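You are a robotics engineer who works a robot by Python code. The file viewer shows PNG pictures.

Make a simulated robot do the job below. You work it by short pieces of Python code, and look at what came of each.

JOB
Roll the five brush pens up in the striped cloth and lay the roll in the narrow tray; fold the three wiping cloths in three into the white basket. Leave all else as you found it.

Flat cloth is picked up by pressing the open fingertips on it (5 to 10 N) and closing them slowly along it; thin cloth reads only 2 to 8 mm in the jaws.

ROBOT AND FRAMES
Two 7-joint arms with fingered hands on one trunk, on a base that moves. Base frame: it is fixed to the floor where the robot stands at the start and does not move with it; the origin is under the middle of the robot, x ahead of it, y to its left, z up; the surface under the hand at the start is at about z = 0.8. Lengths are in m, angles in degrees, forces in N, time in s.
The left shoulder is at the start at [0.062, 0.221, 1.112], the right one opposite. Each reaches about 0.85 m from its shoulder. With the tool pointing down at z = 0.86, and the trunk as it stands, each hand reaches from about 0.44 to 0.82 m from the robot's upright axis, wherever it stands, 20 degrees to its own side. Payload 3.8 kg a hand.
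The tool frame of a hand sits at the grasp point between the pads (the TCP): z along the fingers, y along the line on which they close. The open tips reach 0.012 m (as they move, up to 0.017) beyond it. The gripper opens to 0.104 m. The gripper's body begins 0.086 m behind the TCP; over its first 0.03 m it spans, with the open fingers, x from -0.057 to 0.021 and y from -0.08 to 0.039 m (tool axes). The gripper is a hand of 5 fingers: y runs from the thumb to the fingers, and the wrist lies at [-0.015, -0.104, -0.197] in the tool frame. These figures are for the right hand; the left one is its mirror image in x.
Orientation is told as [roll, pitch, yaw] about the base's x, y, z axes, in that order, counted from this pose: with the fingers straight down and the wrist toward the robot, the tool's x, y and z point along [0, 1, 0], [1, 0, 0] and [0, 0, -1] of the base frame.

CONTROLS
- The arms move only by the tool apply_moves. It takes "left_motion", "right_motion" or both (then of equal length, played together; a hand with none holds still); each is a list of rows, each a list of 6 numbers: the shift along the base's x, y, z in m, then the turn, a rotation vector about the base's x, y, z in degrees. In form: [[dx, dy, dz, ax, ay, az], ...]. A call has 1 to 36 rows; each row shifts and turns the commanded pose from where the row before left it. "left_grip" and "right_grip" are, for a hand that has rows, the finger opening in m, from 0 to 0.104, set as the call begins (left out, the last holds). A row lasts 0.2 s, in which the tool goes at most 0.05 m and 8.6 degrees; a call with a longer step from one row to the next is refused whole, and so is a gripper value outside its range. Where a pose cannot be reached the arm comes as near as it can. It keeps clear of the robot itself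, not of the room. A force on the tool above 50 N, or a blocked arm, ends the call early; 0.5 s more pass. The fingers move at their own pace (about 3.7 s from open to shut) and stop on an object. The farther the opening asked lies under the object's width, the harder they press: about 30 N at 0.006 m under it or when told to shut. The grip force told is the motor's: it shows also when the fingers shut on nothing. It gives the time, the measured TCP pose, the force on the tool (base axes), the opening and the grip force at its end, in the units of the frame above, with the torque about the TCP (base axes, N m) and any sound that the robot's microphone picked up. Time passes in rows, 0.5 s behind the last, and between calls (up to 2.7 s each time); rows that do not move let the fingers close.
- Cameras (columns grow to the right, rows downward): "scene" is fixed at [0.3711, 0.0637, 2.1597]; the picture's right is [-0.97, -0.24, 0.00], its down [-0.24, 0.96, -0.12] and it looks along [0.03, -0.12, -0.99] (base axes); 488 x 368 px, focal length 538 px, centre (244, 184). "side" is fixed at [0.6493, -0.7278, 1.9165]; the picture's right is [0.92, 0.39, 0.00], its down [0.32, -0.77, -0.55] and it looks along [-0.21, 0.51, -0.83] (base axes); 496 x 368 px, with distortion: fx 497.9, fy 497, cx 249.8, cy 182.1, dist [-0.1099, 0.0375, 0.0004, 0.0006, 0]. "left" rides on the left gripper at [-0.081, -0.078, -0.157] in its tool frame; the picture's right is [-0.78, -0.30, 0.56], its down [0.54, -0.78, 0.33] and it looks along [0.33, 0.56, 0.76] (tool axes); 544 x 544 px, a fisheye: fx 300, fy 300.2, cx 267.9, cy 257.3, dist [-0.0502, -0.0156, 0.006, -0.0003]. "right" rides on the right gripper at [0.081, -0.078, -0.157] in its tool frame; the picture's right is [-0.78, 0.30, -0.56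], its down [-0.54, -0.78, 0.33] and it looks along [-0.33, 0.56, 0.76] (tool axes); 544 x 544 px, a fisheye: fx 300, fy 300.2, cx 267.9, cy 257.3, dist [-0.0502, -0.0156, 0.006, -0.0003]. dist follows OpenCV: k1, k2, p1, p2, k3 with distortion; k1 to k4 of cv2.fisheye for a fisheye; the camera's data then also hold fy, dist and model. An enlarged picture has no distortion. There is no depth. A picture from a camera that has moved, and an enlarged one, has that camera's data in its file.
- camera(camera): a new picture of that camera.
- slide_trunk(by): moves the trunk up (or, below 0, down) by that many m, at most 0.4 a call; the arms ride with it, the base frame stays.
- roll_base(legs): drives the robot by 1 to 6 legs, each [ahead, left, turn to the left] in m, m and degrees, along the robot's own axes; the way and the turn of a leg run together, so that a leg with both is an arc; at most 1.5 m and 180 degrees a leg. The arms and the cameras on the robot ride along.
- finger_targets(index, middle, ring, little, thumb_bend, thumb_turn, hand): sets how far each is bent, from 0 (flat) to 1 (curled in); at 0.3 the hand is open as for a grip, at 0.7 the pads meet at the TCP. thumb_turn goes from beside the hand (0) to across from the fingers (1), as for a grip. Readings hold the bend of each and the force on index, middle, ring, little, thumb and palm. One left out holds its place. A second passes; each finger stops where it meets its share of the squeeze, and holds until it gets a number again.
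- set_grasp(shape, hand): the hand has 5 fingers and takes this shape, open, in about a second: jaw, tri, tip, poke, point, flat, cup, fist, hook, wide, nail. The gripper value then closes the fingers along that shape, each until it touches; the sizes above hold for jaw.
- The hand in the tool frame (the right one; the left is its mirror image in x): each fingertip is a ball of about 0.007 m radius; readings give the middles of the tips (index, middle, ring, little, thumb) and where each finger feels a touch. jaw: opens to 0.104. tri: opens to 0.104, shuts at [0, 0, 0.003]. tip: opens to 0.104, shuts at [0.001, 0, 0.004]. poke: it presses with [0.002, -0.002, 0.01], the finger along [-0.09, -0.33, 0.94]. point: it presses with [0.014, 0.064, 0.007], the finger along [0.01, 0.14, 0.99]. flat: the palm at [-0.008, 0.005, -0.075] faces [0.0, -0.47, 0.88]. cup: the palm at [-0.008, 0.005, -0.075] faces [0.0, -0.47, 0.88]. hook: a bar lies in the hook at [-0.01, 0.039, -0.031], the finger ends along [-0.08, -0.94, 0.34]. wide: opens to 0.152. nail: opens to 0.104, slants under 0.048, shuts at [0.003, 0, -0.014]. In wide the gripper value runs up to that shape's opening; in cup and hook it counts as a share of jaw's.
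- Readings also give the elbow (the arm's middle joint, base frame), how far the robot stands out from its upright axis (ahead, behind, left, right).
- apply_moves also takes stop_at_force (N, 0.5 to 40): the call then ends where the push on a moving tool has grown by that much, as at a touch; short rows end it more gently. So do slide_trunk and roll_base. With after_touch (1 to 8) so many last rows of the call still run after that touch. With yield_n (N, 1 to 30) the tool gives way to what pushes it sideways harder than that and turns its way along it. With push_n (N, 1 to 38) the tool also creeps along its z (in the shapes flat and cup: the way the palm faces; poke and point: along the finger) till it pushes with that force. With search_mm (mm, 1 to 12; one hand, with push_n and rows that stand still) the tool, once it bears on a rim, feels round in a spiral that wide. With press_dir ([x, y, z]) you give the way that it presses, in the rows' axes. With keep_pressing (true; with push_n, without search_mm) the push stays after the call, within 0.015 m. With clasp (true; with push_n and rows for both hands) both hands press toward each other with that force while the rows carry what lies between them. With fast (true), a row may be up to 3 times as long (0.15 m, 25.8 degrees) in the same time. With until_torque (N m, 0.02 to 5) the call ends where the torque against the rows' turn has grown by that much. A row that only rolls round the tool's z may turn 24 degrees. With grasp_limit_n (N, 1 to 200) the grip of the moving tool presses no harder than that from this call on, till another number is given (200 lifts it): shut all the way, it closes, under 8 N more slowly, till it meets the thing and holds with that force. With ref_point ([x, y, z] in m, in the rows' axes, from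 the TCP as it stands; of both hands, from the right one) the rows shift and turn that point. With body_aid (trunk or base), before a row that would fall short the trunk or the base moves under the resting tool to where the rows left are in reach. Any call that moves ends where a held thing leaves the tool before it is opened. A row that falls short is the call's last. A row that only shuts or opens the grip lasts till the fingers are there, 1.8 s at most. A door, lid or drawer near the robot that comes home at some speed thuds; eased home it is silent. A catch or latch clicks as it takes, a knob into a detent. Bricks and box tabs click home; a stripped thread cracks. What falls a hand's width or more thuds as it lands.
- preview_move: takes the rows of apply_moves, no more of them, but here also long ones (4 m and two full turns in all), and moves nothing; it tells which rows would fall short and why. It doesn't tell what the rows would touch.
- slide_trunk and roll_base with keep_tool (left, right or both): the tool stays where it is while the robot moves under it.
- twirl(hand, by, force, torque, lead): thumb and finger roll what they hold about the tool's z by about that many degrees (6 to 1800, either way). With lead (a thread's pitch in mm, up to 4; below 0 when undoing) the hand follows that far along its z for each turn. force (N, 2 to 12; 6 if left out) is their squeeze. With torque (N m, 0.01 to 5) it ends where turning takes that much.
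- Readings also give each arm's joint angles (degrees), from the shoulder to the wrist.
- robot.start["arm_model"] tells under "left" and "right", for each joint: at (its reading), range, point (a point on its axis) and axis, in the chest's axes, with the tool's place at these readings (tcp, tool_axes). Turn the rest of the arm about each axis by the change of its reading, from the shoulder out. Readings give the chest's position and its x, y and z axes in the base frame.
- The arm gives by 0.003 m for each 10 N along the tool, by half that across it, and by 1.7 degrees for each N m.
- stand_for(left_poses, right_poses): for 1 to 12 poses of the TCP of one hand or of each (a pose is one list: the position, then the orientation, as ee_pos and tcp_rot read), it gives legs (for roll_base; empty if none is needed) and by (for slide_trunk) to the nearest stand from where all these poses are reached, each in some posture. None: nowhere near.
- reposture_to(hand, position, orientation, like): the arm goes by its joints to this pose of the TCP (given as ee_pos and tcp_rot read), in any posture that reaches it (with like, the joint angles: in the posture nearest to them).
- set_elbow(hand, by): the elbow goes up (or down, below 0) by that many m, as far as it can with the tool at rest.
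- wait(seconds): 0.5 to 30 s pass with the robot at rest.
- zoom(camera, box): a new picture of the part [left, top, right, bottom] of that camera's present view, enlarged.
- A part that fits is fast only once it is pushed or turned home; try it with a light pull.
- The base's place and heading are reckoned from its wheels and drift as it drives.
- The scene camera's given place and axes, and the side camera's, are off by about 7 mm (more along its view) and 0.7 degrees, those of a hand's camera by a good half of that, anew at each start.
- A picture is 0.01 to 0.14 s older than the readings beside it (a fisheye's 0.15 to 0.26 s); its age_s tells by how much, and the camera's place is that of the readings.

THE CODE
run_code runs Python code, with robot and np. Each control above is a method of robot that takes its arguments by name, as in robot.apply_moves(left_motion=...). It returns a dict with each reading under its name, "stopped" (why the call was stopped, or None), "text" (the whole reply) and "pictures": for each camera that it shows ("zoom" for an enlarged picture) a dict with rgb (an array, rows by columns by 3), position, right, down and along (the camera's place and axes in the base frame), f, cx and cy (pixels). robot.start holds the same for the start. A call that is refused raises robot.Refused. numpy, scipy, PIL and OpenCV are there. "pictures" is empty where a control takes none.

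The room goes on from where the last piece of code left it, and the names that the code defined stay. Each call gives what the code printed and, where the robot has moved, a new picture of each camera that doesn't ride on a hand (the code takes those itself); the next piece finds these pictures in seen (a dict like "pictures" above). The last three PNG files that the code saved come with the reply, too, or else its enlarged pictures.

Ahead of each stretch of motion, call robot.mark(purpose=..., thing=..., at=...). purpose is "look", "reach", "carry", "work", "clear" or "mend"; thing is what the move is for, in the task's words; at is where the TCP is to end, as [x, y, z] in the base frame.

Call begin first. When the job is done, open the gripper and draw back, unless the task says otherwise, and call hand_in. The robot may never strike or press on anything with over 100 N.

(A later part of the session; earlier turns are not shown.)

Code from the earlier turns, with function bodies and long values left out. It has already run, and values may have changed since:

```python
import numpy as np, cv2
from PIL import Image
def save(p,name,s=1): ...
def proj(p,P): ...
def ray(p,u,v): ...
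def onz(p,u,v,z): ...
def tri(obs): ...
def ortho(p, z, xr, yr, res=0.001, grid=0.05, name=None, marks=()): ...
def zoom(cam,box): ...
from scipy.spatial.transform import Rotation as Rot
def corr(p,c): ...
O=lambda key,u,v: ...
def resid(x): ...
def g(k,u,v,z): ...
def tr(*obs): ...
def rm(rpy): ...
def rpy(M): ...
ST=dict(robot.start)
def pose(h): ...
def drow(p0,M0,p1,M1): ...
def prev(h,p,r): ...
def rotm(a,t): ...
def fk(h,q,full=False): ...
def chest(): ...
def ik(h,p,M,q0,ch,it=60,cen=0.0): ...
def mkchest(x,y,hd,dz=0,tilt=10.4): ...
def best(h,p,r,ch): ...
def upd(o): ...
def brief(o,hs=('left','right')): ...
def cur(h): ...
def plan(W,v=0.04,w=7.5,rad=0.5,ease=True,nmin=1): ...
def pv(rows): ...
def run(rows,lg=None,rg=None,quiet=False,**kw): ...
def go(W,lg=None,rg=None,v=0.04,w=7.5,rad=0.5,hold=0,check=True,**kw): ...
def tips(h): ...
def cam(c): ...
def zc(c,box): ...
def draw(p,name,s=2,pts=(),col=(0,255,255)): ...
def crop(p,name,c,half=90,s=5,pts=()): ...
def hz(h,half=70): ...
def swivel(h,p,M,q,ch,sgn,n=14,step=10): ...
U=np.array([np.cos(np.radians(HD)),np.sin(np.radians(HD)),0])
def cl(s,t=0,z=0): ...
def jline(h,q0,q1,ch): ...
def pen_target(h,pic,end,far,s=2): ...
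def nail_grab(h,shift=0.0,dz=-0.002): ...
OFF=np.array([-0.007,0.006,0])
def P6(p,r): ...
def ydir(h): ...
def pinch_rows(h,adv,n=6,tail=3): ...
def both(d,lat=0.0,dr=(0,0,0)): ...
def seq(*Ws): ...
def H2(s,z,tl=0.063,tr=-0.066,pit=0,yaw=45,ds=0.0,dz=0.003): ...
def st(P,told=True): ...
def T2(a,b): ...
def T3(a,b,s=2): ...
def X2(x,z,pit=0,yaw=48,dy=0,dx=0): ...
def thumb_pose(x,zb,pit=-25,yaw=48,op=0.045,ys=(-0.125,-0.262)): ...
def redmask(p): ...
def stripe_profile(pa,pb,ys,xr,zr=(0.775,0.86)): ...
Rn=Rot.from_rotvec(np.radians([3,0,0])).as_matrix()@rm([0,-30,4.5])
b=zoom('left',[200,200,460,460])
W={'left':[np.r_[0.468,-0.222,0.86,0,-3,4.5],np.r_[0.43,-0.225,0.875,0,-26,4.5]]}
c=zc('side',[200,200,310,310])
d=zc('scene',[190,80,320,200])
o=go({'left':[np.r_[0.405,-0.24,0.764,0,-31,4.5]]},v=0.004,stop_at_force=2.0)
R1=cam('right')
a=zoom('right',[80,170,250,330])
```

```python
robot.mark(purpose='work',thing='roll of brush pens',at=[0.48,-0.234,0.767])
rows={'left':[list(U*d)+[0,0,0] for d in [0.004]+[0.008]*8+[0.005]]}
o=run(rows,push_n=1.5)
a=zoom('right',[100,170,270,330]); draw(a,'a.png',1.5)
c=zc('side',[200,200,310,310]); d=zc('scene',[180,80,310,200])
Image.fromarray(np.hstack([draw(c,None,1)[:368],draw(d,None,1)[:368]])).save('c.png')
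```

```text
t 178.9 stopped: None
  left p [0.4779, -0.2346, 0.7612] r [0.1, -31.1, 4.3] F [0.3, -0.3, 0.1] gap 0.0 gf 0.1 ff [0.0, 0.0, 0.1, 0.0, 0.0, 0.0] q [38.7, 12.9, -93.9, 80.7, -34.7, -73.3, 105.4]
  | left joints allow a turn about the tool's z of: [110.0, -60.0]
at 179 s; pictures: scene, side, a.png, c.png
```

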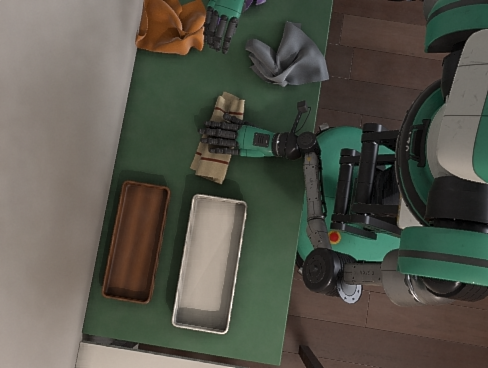

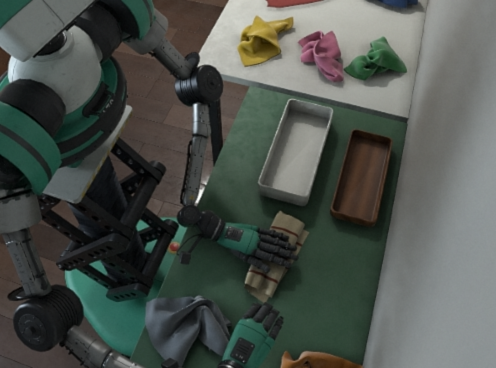

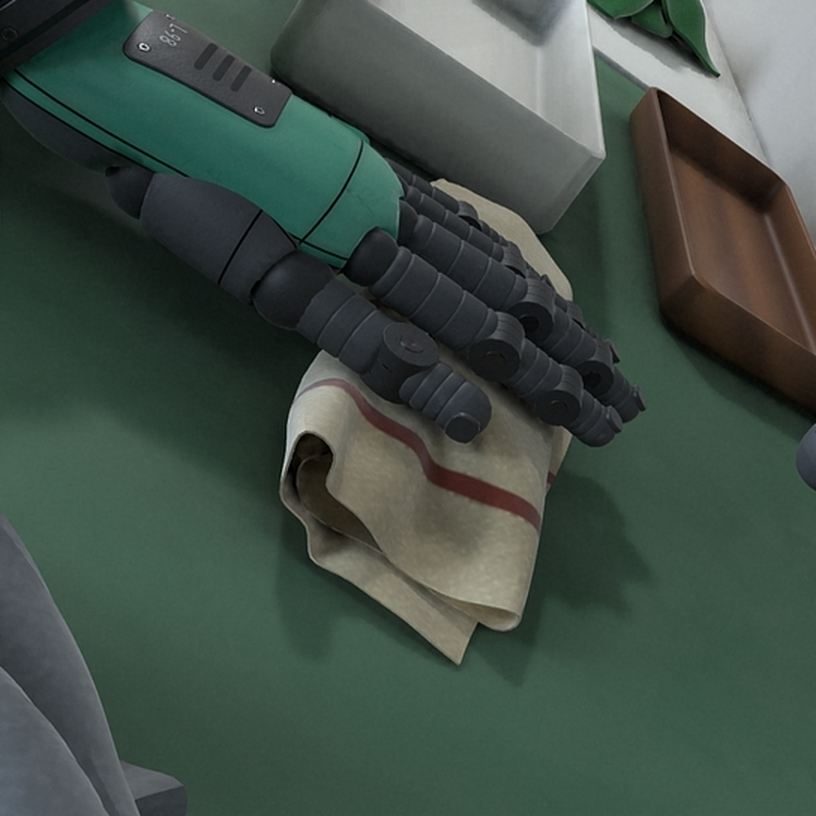

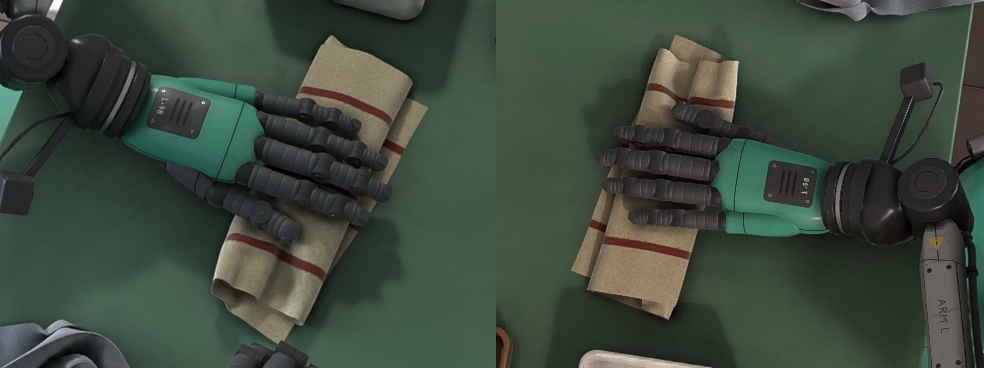

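```python
robot.mark(purpose='work',thing='roll of brush pens',at=[0.54,-0.24,0.762])
dv=np.array([np.cos(np.radians(-5)),np.sin(np.radians(-5)),0])
rows={'left':[list(dv*d)+[0,0,0] for d in [0.003]+[0.007]*8+[0.004]]}
o=run(rows,push_n=2.5)
a=zoom('right',[120,170,290,330]); draw(a,'a.png',1.5)
c=zc('side',[210,200,320,310]); d=zc('scene',[160,80,290,200])
Image.fromarray(np.hstack([draw(c,None,1)[:368],draw(d,None,1)[:368]])).save('c.png')
```

```text
t 181.8 stopped: None
  left p [0.5411, -0.2398, 0.76] r [0.1, -31.1, 4.4] F [-0.1, -0.4, 2.0] gap 0.0 gf 0.2 ff [0.0, 0.0, 0.0, 0.0, 0.0, 0.0] q [41.9, 6.7, -90.1, 67.2, -32.6, -64.2, 105.3]
  | left joints allow a turn about the tool's z of: [170.0, -50.0]
at 182 s; pictures: scene, side, a.png, c.png
```

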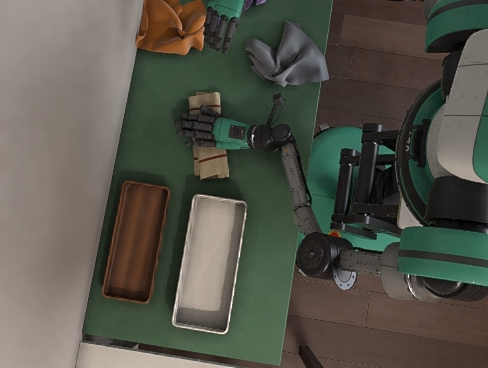

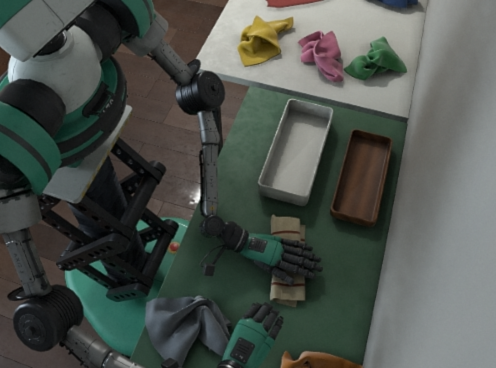

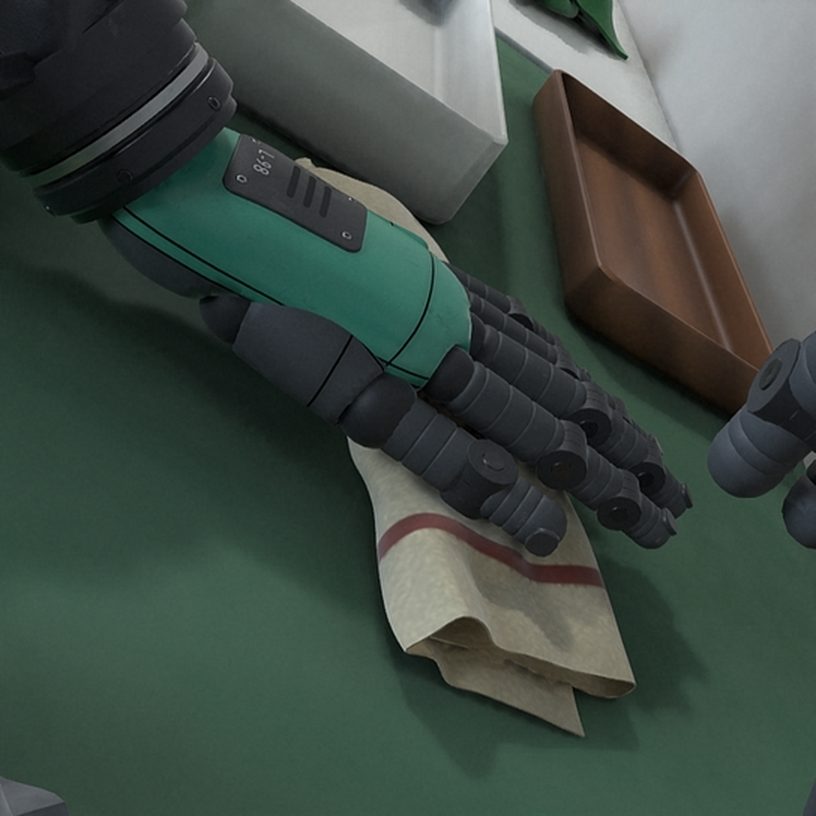

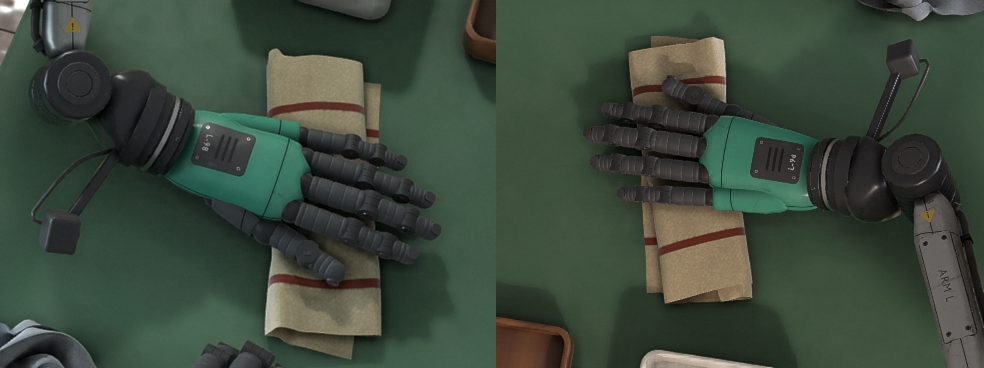

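```python
robot.mark(purpose='reach',thing='roll of brush pens',at=[0.535,-0.23,0.87])
W={'left':[np.r_[0.541,-0.24,0.80,0,-29,6],np.r_[0.535,-0.232,0.872,0,0,22]]}
o=go(W,v=0.025,w=7.5)
o=upd(robot.set_grasp(shape='jaw',hand='left')); brief(o,['left'])
L1=cam('left'); R1=cam('right'); draw(L1,'a.png',2,pts=[t*[1,1,0]+[0,0,0.803] for t in tips('left')])
a=zoom('right',[140,170,310,330]); draw(a,'b.png',1.5)
d=zc('scene',[160,80,290,200]); ortho(d,0.812,(0.44,0.64),(-0.38,-0.08),res=0.0004,name='c.png',marks=[t-OFF for t in tips('left')])
```

```text
preview 7 rows: every row is in reach
t 183.6 stopped: None
  left p [0.5351, -0.2316, 0.8719] r [0.3, 0.0, 21.6] F [0.8, -0.2, -0.4] gap 0.0 gf 0.0 ff [0.0, 0.0, 0.0, 0.1, 0.0, 0.0] q [49.2, 4.3, -67.1, 79.8, 7.3, -89.5, 78.5]
  | left joints allow a turn about the tool's z of: [140.0, -50.0]
t 184.5 stopped: None
  left p [0.5351, -0.2316, 0.8715] r [0.3, -0.1, 21.6] F [0.5, 0.1, -0.4] gap 0.0991 gf 0.1 ff [0.1, 0.0, 0.1, 0.0, 0.1, 0.0] q [49.2, 4.3, -67.2, 79.8, 7.2, -89.5, 78.5]
at 184 s; pictures: scene, side, a.png, b.png, c.png
```

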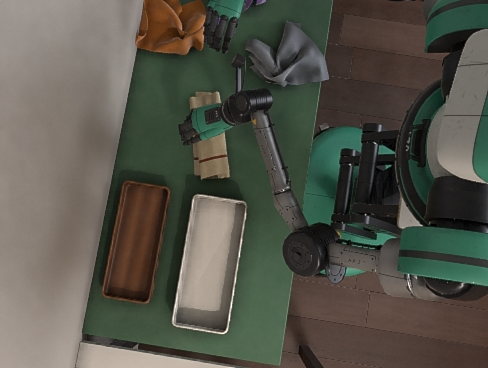

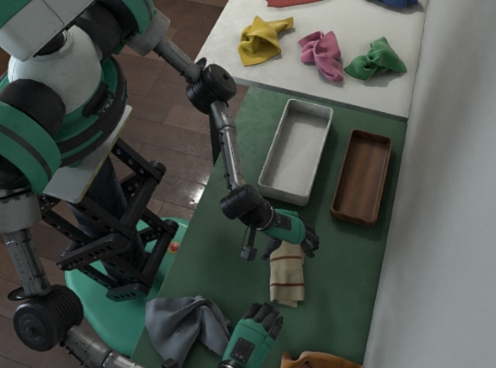

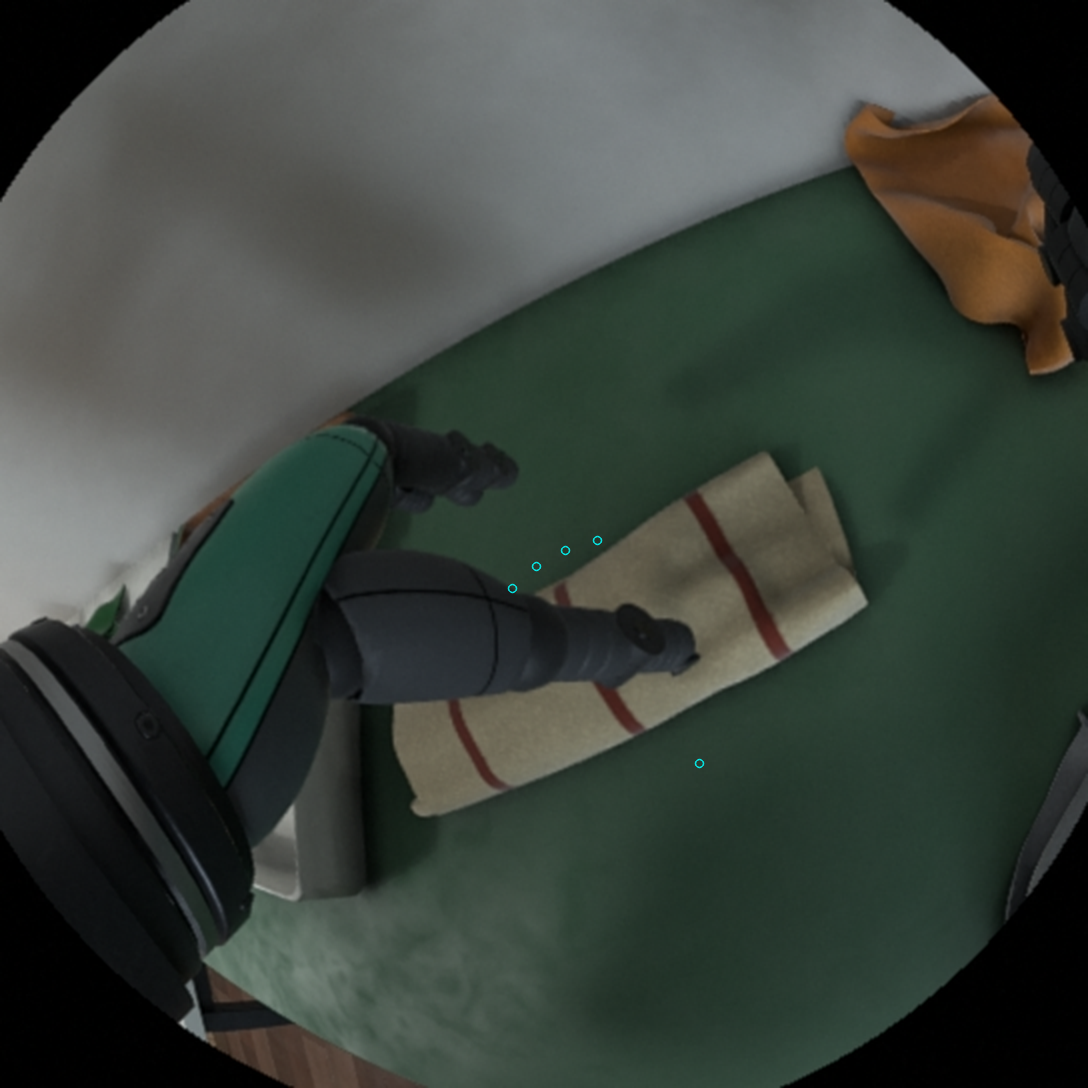

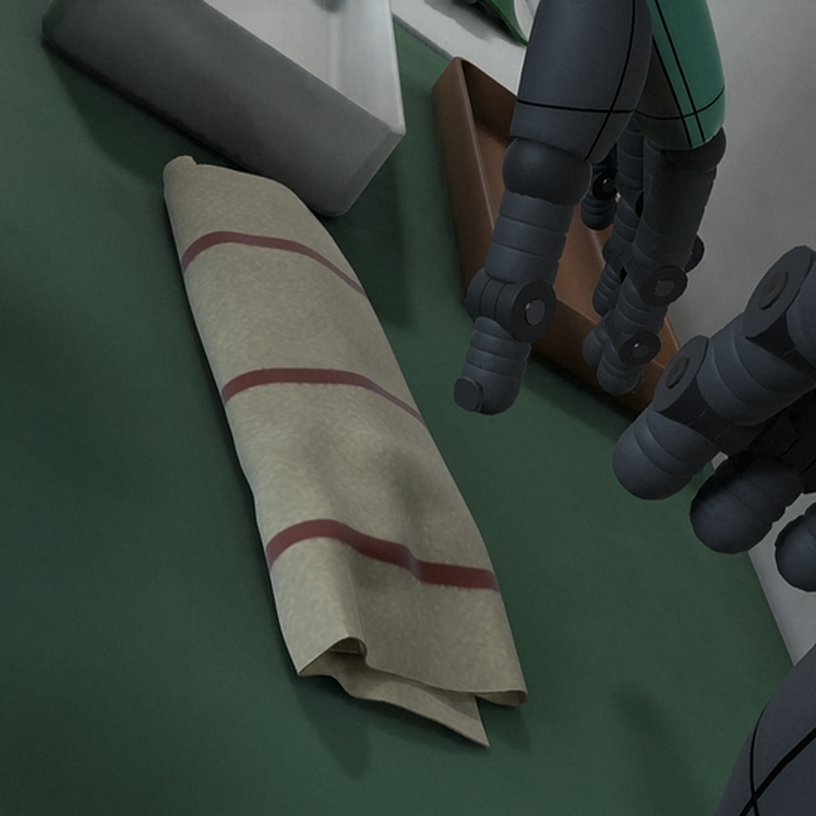

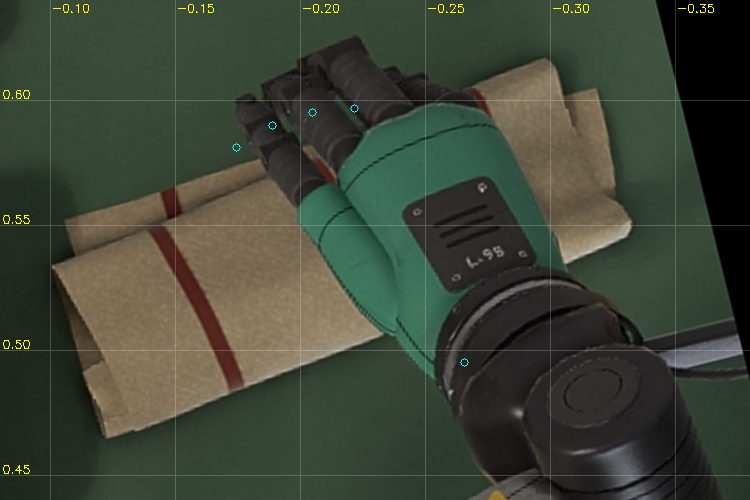

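```python
print(onz(L1,638/2,730/2,0.808),onz(L1,560/2,587/2,0.815))
robot.mark(purpose='reach',thing='roll of brush pens',at=[0.534,-0.21,0.8143])
o=go({'left':[np.r_[0.534,-0.21,0.85,0,0,22],np.r_[0.534,-0.21,0.8143,0,0,22]]},v=0.014,stop_at_force=5)
o=run({'left':[[0]*6]*11},lg=0.0,grasp_limit_n=10)
print(tips('left'))
a=zoom('right',[140,170,310,330]); b=zoom('left',[200,200,460,460]); c=zc('scene',[160,80,290,200])
```

```text
[ 0.5031 -0.2359  0.808 ] [ 0.5665 -0.2036  0.815 ]
preview 6 rows: every row is in reach
t 187.6 stopped: None
  left p [0.5339, -0.21, 0.8136] r [-0.1, 0.1, 22.2] F [0.5, -0.1, -0.3] gap 0.0963 gf 0.1 ff [0.0, 0.0, 0.0, 0.0, 0.0, 0.1] q [44.9, 6.5, -68.1, 75.8, 4.4, -81.7, 80.4]
  | left joints allow a turn about the tool's z of: [130.0, -50.0]
t 192.8 stopped: None
  left p [0.5343, -0.2099, 0.814] r [-0.2, 0.0, 22.2] F [1.0, -0.1, 0.0] gap 0.0121 gf 9.8 ff [1.5, 0.1, 0.0, 0.0, 0.1, 0.0] q [44.9, 6.5, -68.1, 75.8, 4.4, -81.7, 80.5]
  | left joints allow a turn about the tool's z of: [130.0, -50.0]
[[ 0.5462 -0.2123  0.8095]
 [ 0.5395 -0.1954  0.81  ]
 [ 0.5349 -0.1793  0.814 ]
 [ 0.5247 -0.1676  0.8255]
 [ 0.5215 -0.2162  0.8125]]
at 193 s; pictures: scene, side, 418_zoom.png, 419_zoom.png, 420_zoom.png
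```

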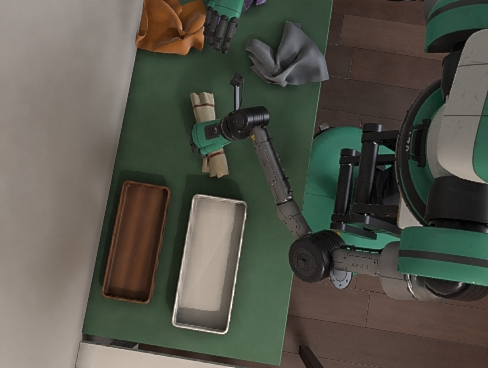

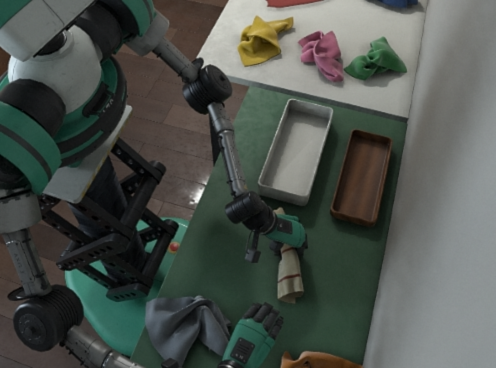

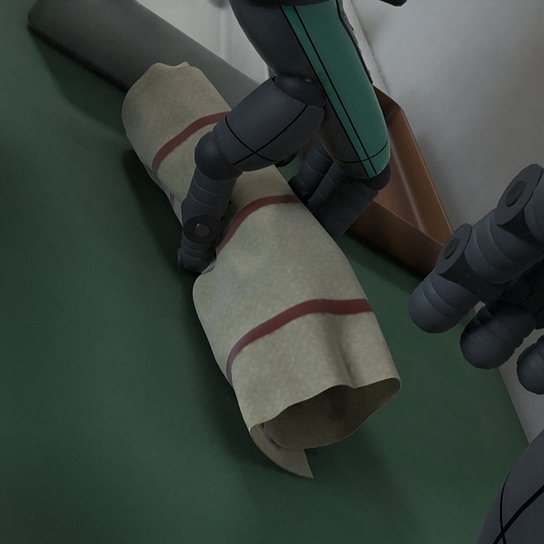

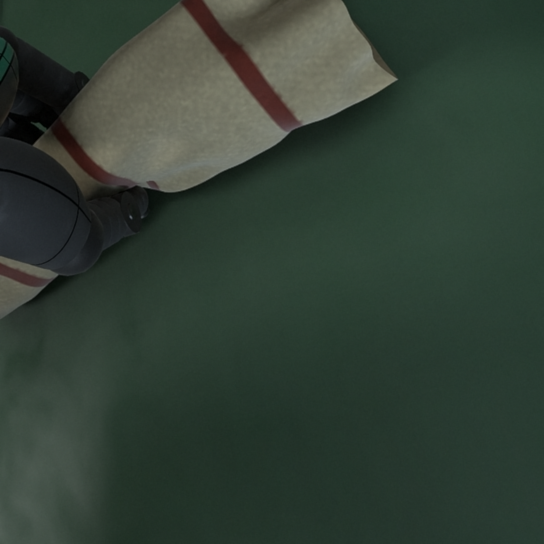

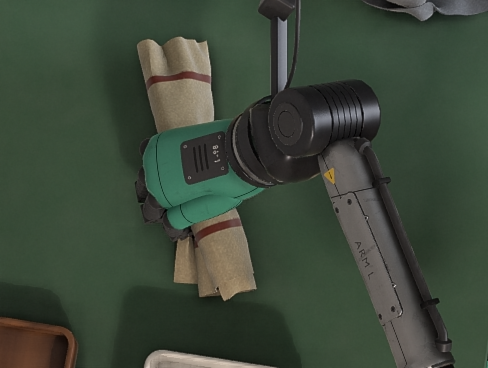

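```python
robot.mark(purpose='carry',thing='roll of brush pens',at=[0.55,-0.19,0.89])
o=go({'left':[np.r_[0.535,-0.208,0.845,0,0,21],np.r_[0.55,-0.19,0.89,0,-8,12]]},v=0.014,w=4)
print(tips('left'))
R1=cam('right'); draw(R1,'b.png',2); L1=cam('left'); draw(L1,'a.png',2)
a=zoom('right',[170,130,320,280]); c=zc('side',[230,190,340,310]); d=zc('scene',[160,80,290,200])
Image.fromarray(np.hstack([draw(a,None,0.68)[:368],draw(c,None,1)[:368],draw(d,None,1)[:368]])).save('c.png')
```

```text
preview 8 rows: every row is in reach
t 194.8 stopped: None
  left p [0.5499, -0.1904, 0.8904] r [-0.1, -7.9, 12.2] F [0.5, 0.0, -1.1] gap 0.0113 gf 10.0 ff [1.2, 0.1, 0.1, 0.0, 0.0, 0.1] q [48.7, 15.6, -68.0, 91.3, 5.0, -82.1, 72.8]
  | left joints allow a turn about the tool's z of: [150.0, -90.0]
[[ 0.5602 -0.1931  0.8881]
 [ 0.5574 -0.1778  0.8873]
 [ 0.5552 -0.1612  0.8911]
 [ 0.5445 -0.1476  0.9028]
 [ 0.5356 -0.1944  0.8866]]
at 195 s; pictures: scene, side, b.png, a.png, c.png
```

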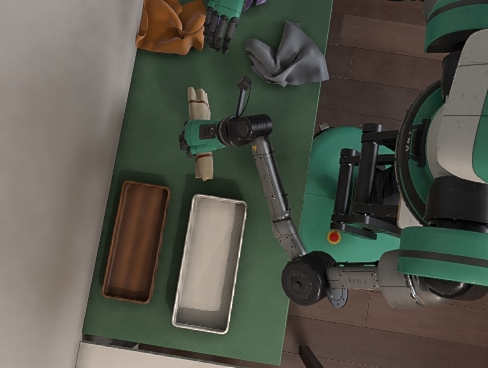

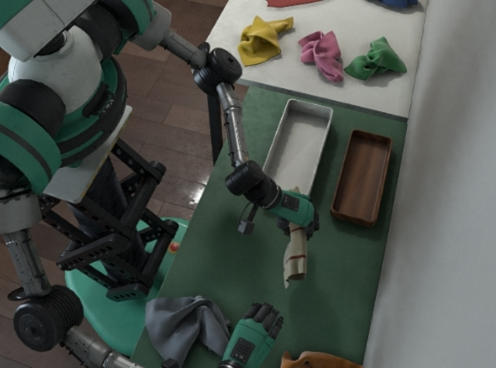

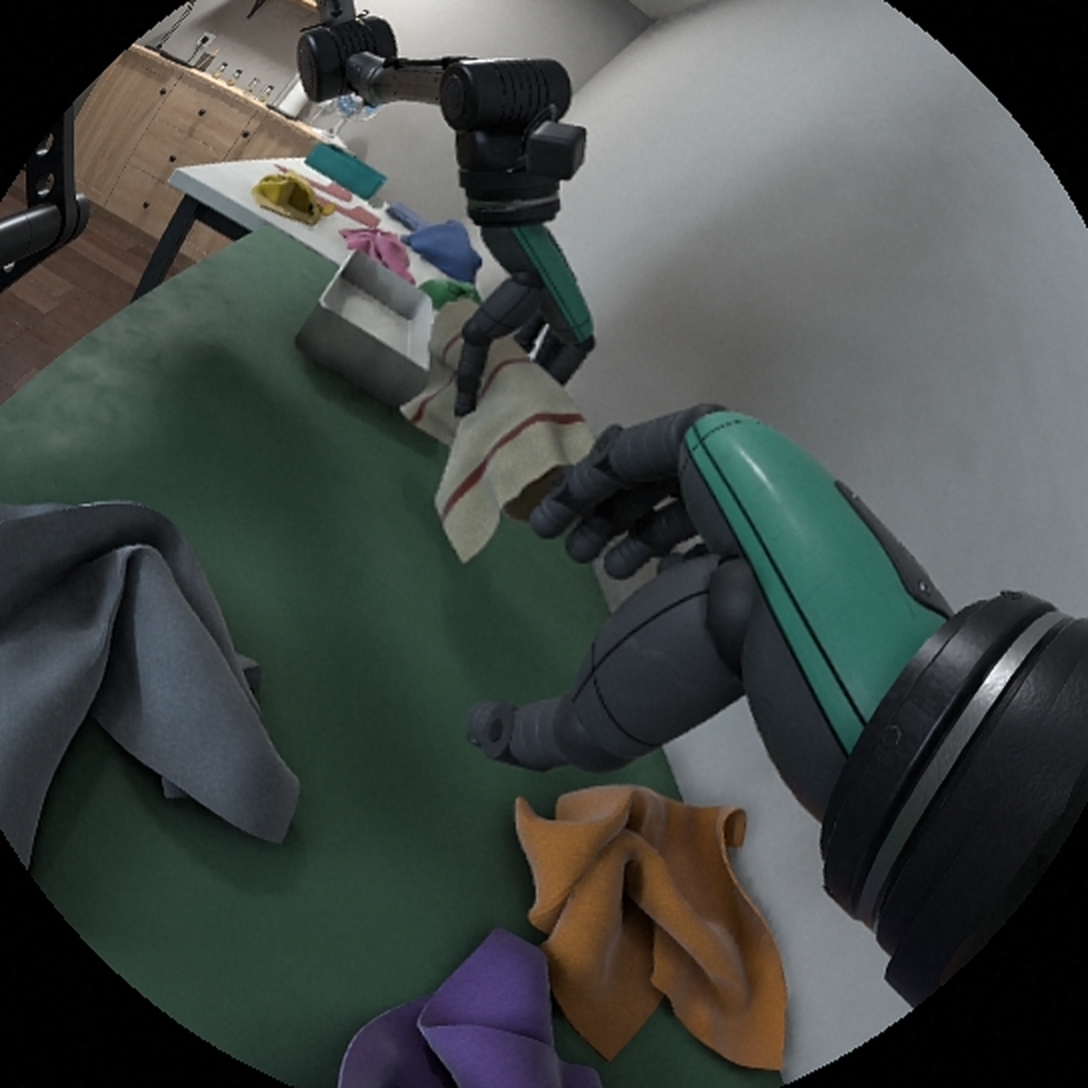

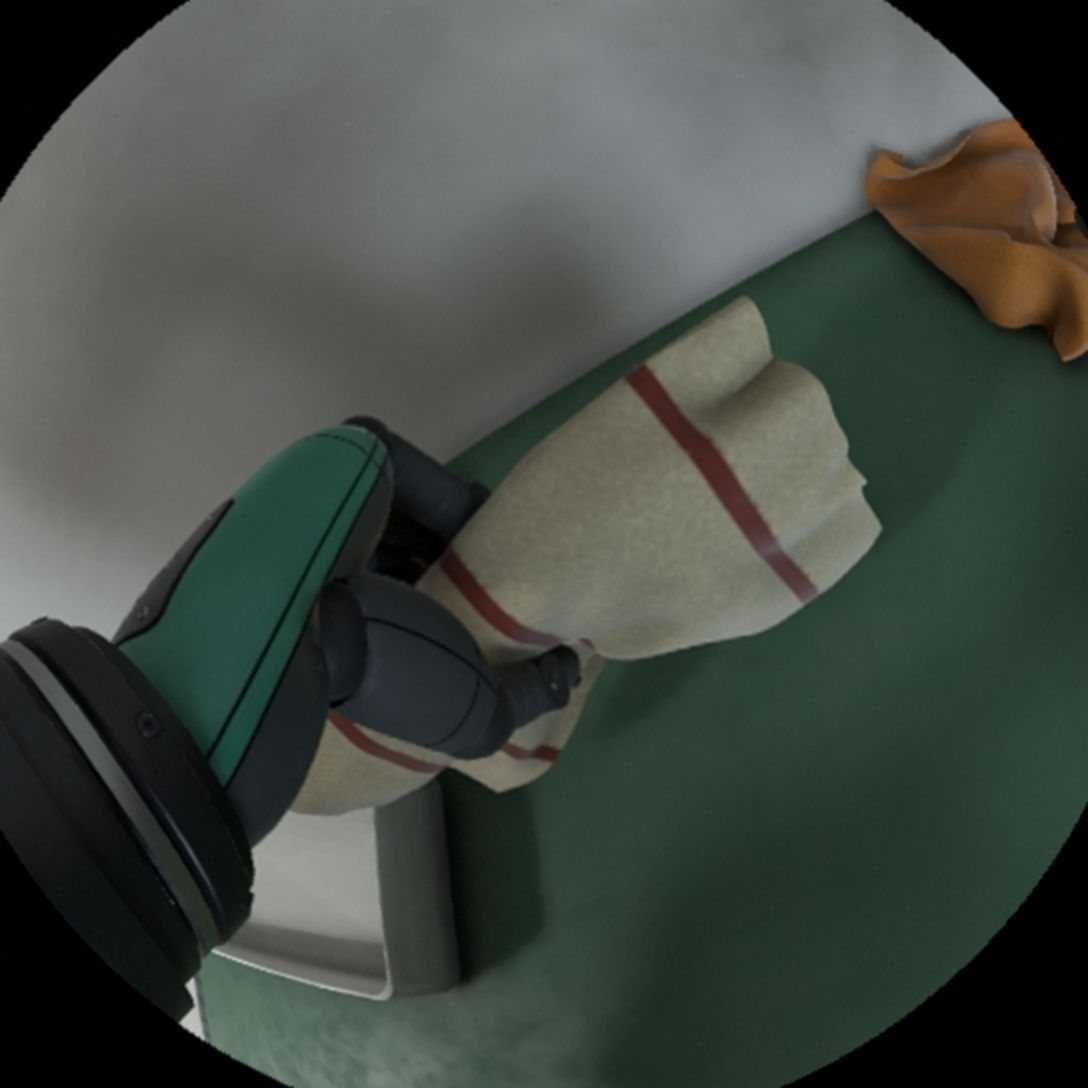

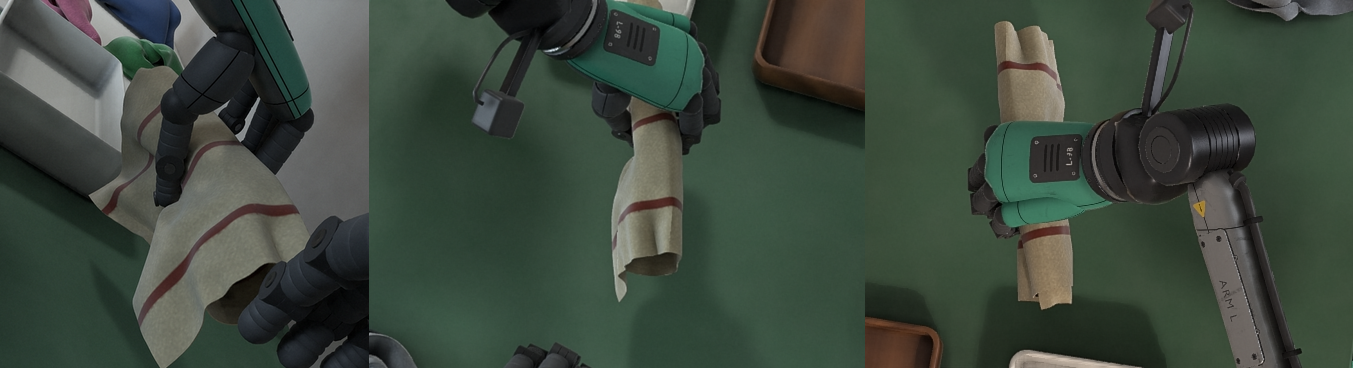

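```python
print('Rcorner',T3((465,563),(881,528)))
print('Lcorner',T3((401,408),(498,793)))
print('Rstripe',T3((441,517),(810,597)))
print('Lstripe',T3((412,421),(555,755)))
print('thumb',T3((465,405),(572,665)))
t=zc('scene',[80,170,260,340]); ortho(t,0.826,(0.36,0.76),(-0.1,0.3),res=0.0005,name='a.png')
```

```text
Rcorner (array([ 0.5633, -0.3009,  0.8433]), np.float64(0.0003))
Lcorner (array([ 0.5084, -0.1254,  0.8354]), np.float64(0.0006))
Rstripe (array([ 0.5474, -0.2688,  0.8444]), np.float64(0.0011))
Lstripe (array([ 0.5172, -0.1623,  0.8451]), np.float64(0.0008))
thumb (array([ 0.5331, -0.2003,  0.8893]), np.float64(0.0009))
at 195 s; pictures: a.png
```

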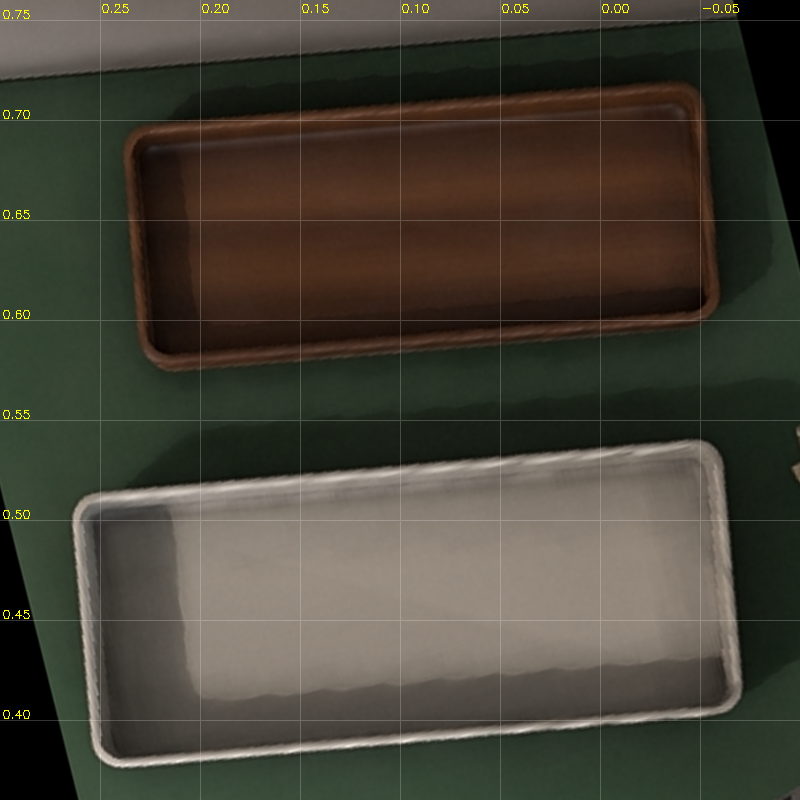

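```python
robot.mark(purpose='carry',thing='roll of brush pens',at=[0.663,0.105,0.875])
W={'left':[np.r_[0.63,-0.08,0.925,0,-18,7],np.r_[0.662,0.09,0.915,0,-30,4.7],np.r_[0.663,0.105,0.878,0,-32,4.7]]}
o=go(W,v=0.028,w=5)
L1=cam('left'); draw(L1,'a.png',2)
a=zoom('right',[205,140,305,240]); c=zc('side',[300,110,420,250]); d=zc('scene',[70,170,210,320])
draw(a,'b.png',1.5)
Image.fromarray(np.hstack([draw(c,None,1.5)[:552],draw(d,None,1.5)[:552]])).save('c.png')
```

```text
preview 14 rows: every row is in reach
t 198.6 stopped: None
  left p [0.6629, 0.1047, 0.8789] r [0.0, -32.0, 4.8] F [0.7, 0.0, -1.1] gap 0.0113 gf 9.8 ff [1.1, 0.0, 0.0, 0.0, 0.1, 0.1] q [41.0, 43.2, -55.4, 76.7, -11.5, -26.2, 75.8]
  | left joints allow a turn about the tool's z of: [100.0, -140.0]
at 199 s; pictures: scene, side, a.png, b.png, c.png
```

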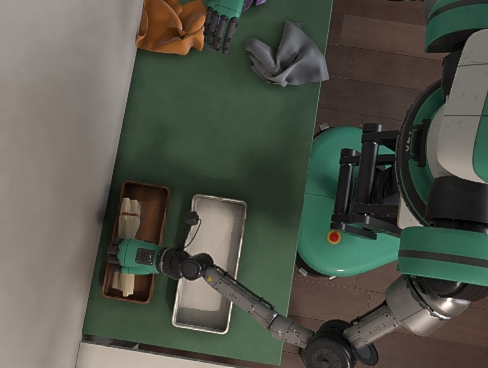

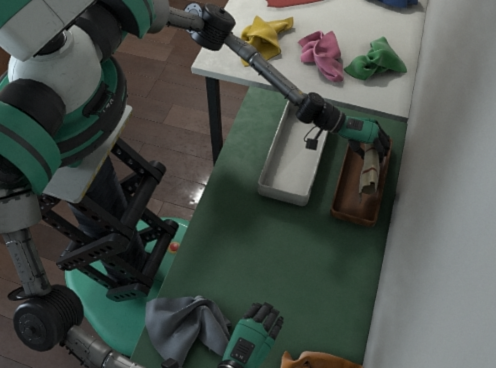

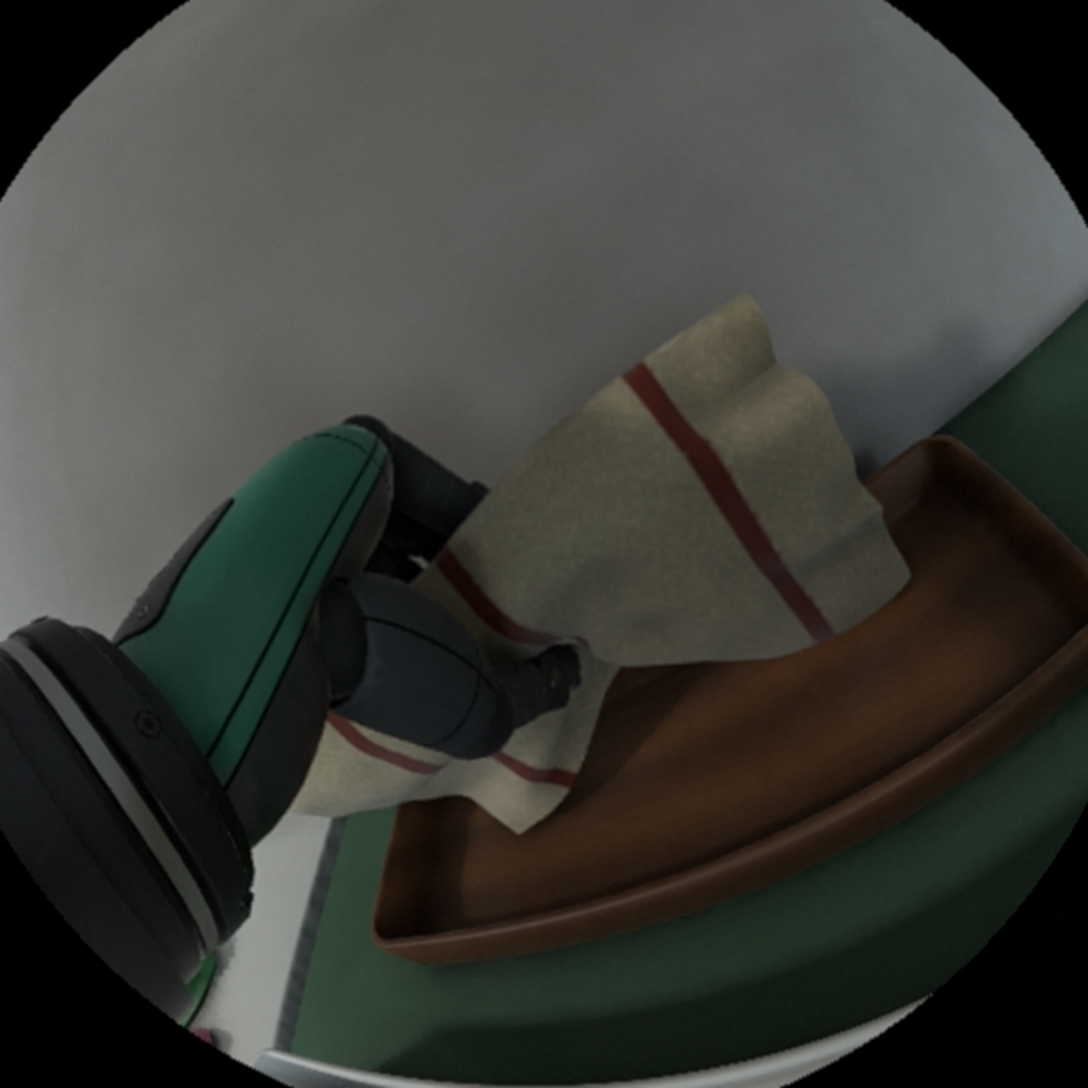

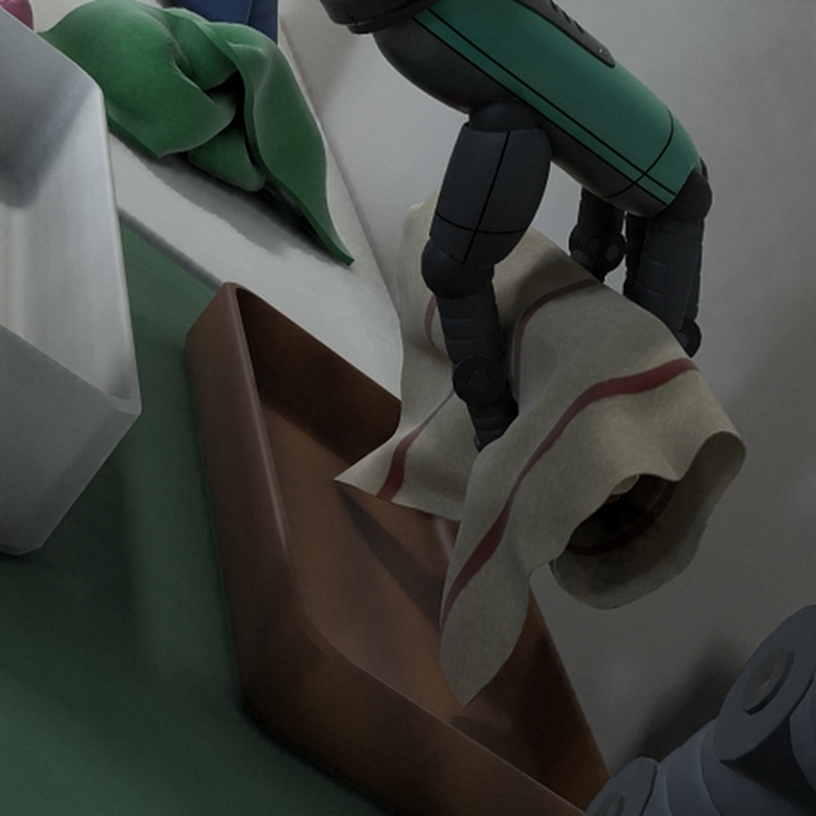

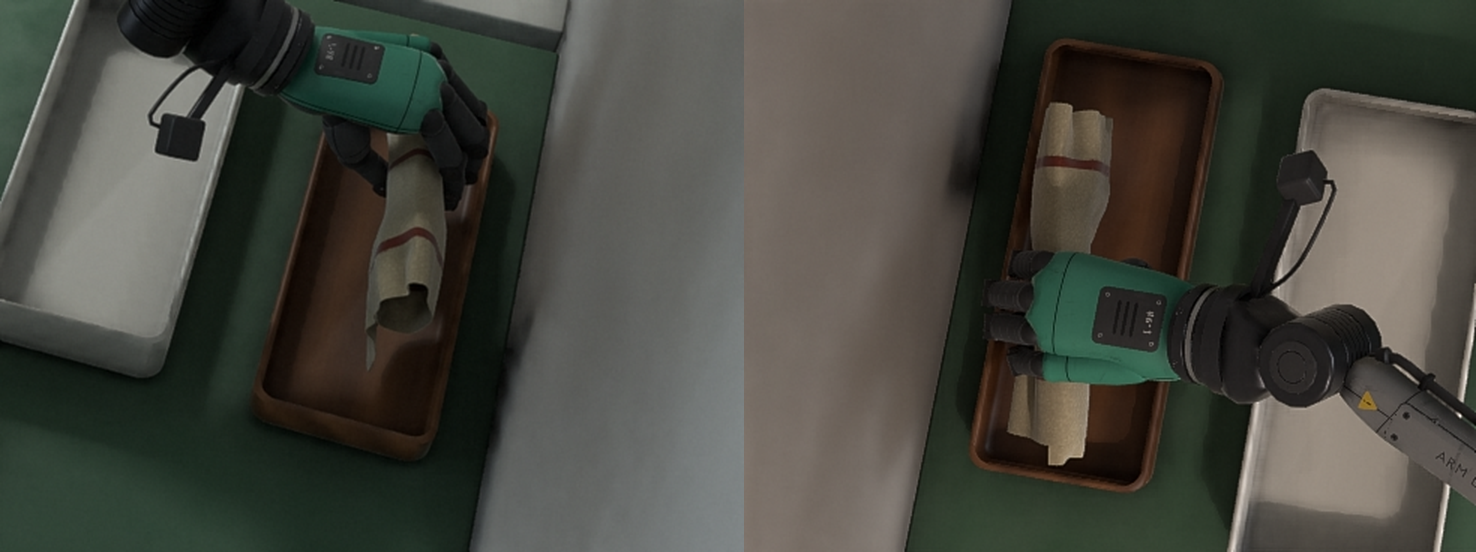

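```python
def TT(pa,a_,sa,pb,b_,sb):
    X,e=tri([(pa,a_[0]/sa,a_[1]/sa),(pb,b_[0]/sb,b_[1]/sb)]); return X,round(float(e[0]),4)
print('Lc',TT(a,(335,480),1.5,L1,(519,833),2))
print('Ls',TT(a,(385,498),1.5,L1,(572,780),2))
print('Rc',TT(a,(463,704),1.5,L1,(910,578),2))
print('Rs',TT(a,(443,622),1.5,L1,(825,637),2))
print('tray near-left corner',TT(a,(232,285),1.5,L1,(380,943),2))
print('thumb',TT(a,(492,432),1.5,L1,(570,665),2),tips('left')[4])
for uv in [(500,932),(700,882),(900,778),(1050,660)]: print(onz(L1,uv[0]/2,uv[1]/2,0.828))
print(onz(L1,945/2,437/2,0.828))
```

```text
Lc (array([0.6299, 0.1625, 0.8151]), 0.0006)
Ls (array([0.6376, 0.1274, 0.8287]), 0.0004)
Rc (array([ 0.6562, -0.0047,  0.8265]), 0.0008)
Rs (array([0.647 , 0.0284, 0.8331]), 0.0003)
tray near-left corner (array([0.5705, 0.1984, 0.8402]), 0.0016)
thumb (array([0.6424, 0.0949, 0.8735]), 0.0006) [0.651  0.1028 0.8694]
[0.5803 0.1517 0.828 ]
[0.585  0.0798 0.828 ]
[0.5928 0.0207 0.828 ]
[ 0.5996 -0.0301  0.828 ]
[ 0.7089 -0.0485  0.828 ]
at 199 s; pictures: none, as the robot has not moved
```

```python
robot.mark(purpose='carry',thing='roll of brush pens',at=[0.625,0.095,0.842])
def RR(roll,pit,yaw=4.7): return rpy(Rot.from_rotvec(np.radians([roll,0,0])).as_matrix()@rm([0,pit,yaw]))
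W={'left':[np.r_[0.668,0.098,0.873,RR(5,-42)],np.r_[0.642,0.096,0.856,RR(4,-42)],np.r_[0.622,0.095,0.843,RR(2,-36)]]}
o=go(W,v=0.010,w=4)
L1=cam('left'); draw(L1,'a.png',2)
a=zoom('right',[195,140,295,240]); c=zc('side',[300,110,420,250]); d=zc('scene',[70,170,210,320])
draw(a,'b.png',1.5)
Image.fromarray(np.hstack([draw(c,None,1.5)[:552],draw(d,None,1.5)[:552]])).save('c.png')
```

```text
preview 9 rows: every row is in reach
t 200.9 stopped: None
  left p [0.622, 0.0952, 0.842] r [2.8, -35.9, 2.9] F [0.8, 0.1, -1.1] gap 0.0113 gf 9.9 ff [0.8, 0.1, 0.1, 0.0, 0.2, 0.0] q [26.6, 41.3, -45.8, 81.3, -34.0, -26.1, 86.4]
  | left joints allow a turn about the tool's z of: [310.0, -190.0]
at 201 s; pictures: scene, side, a.png, b.png, c.png
```

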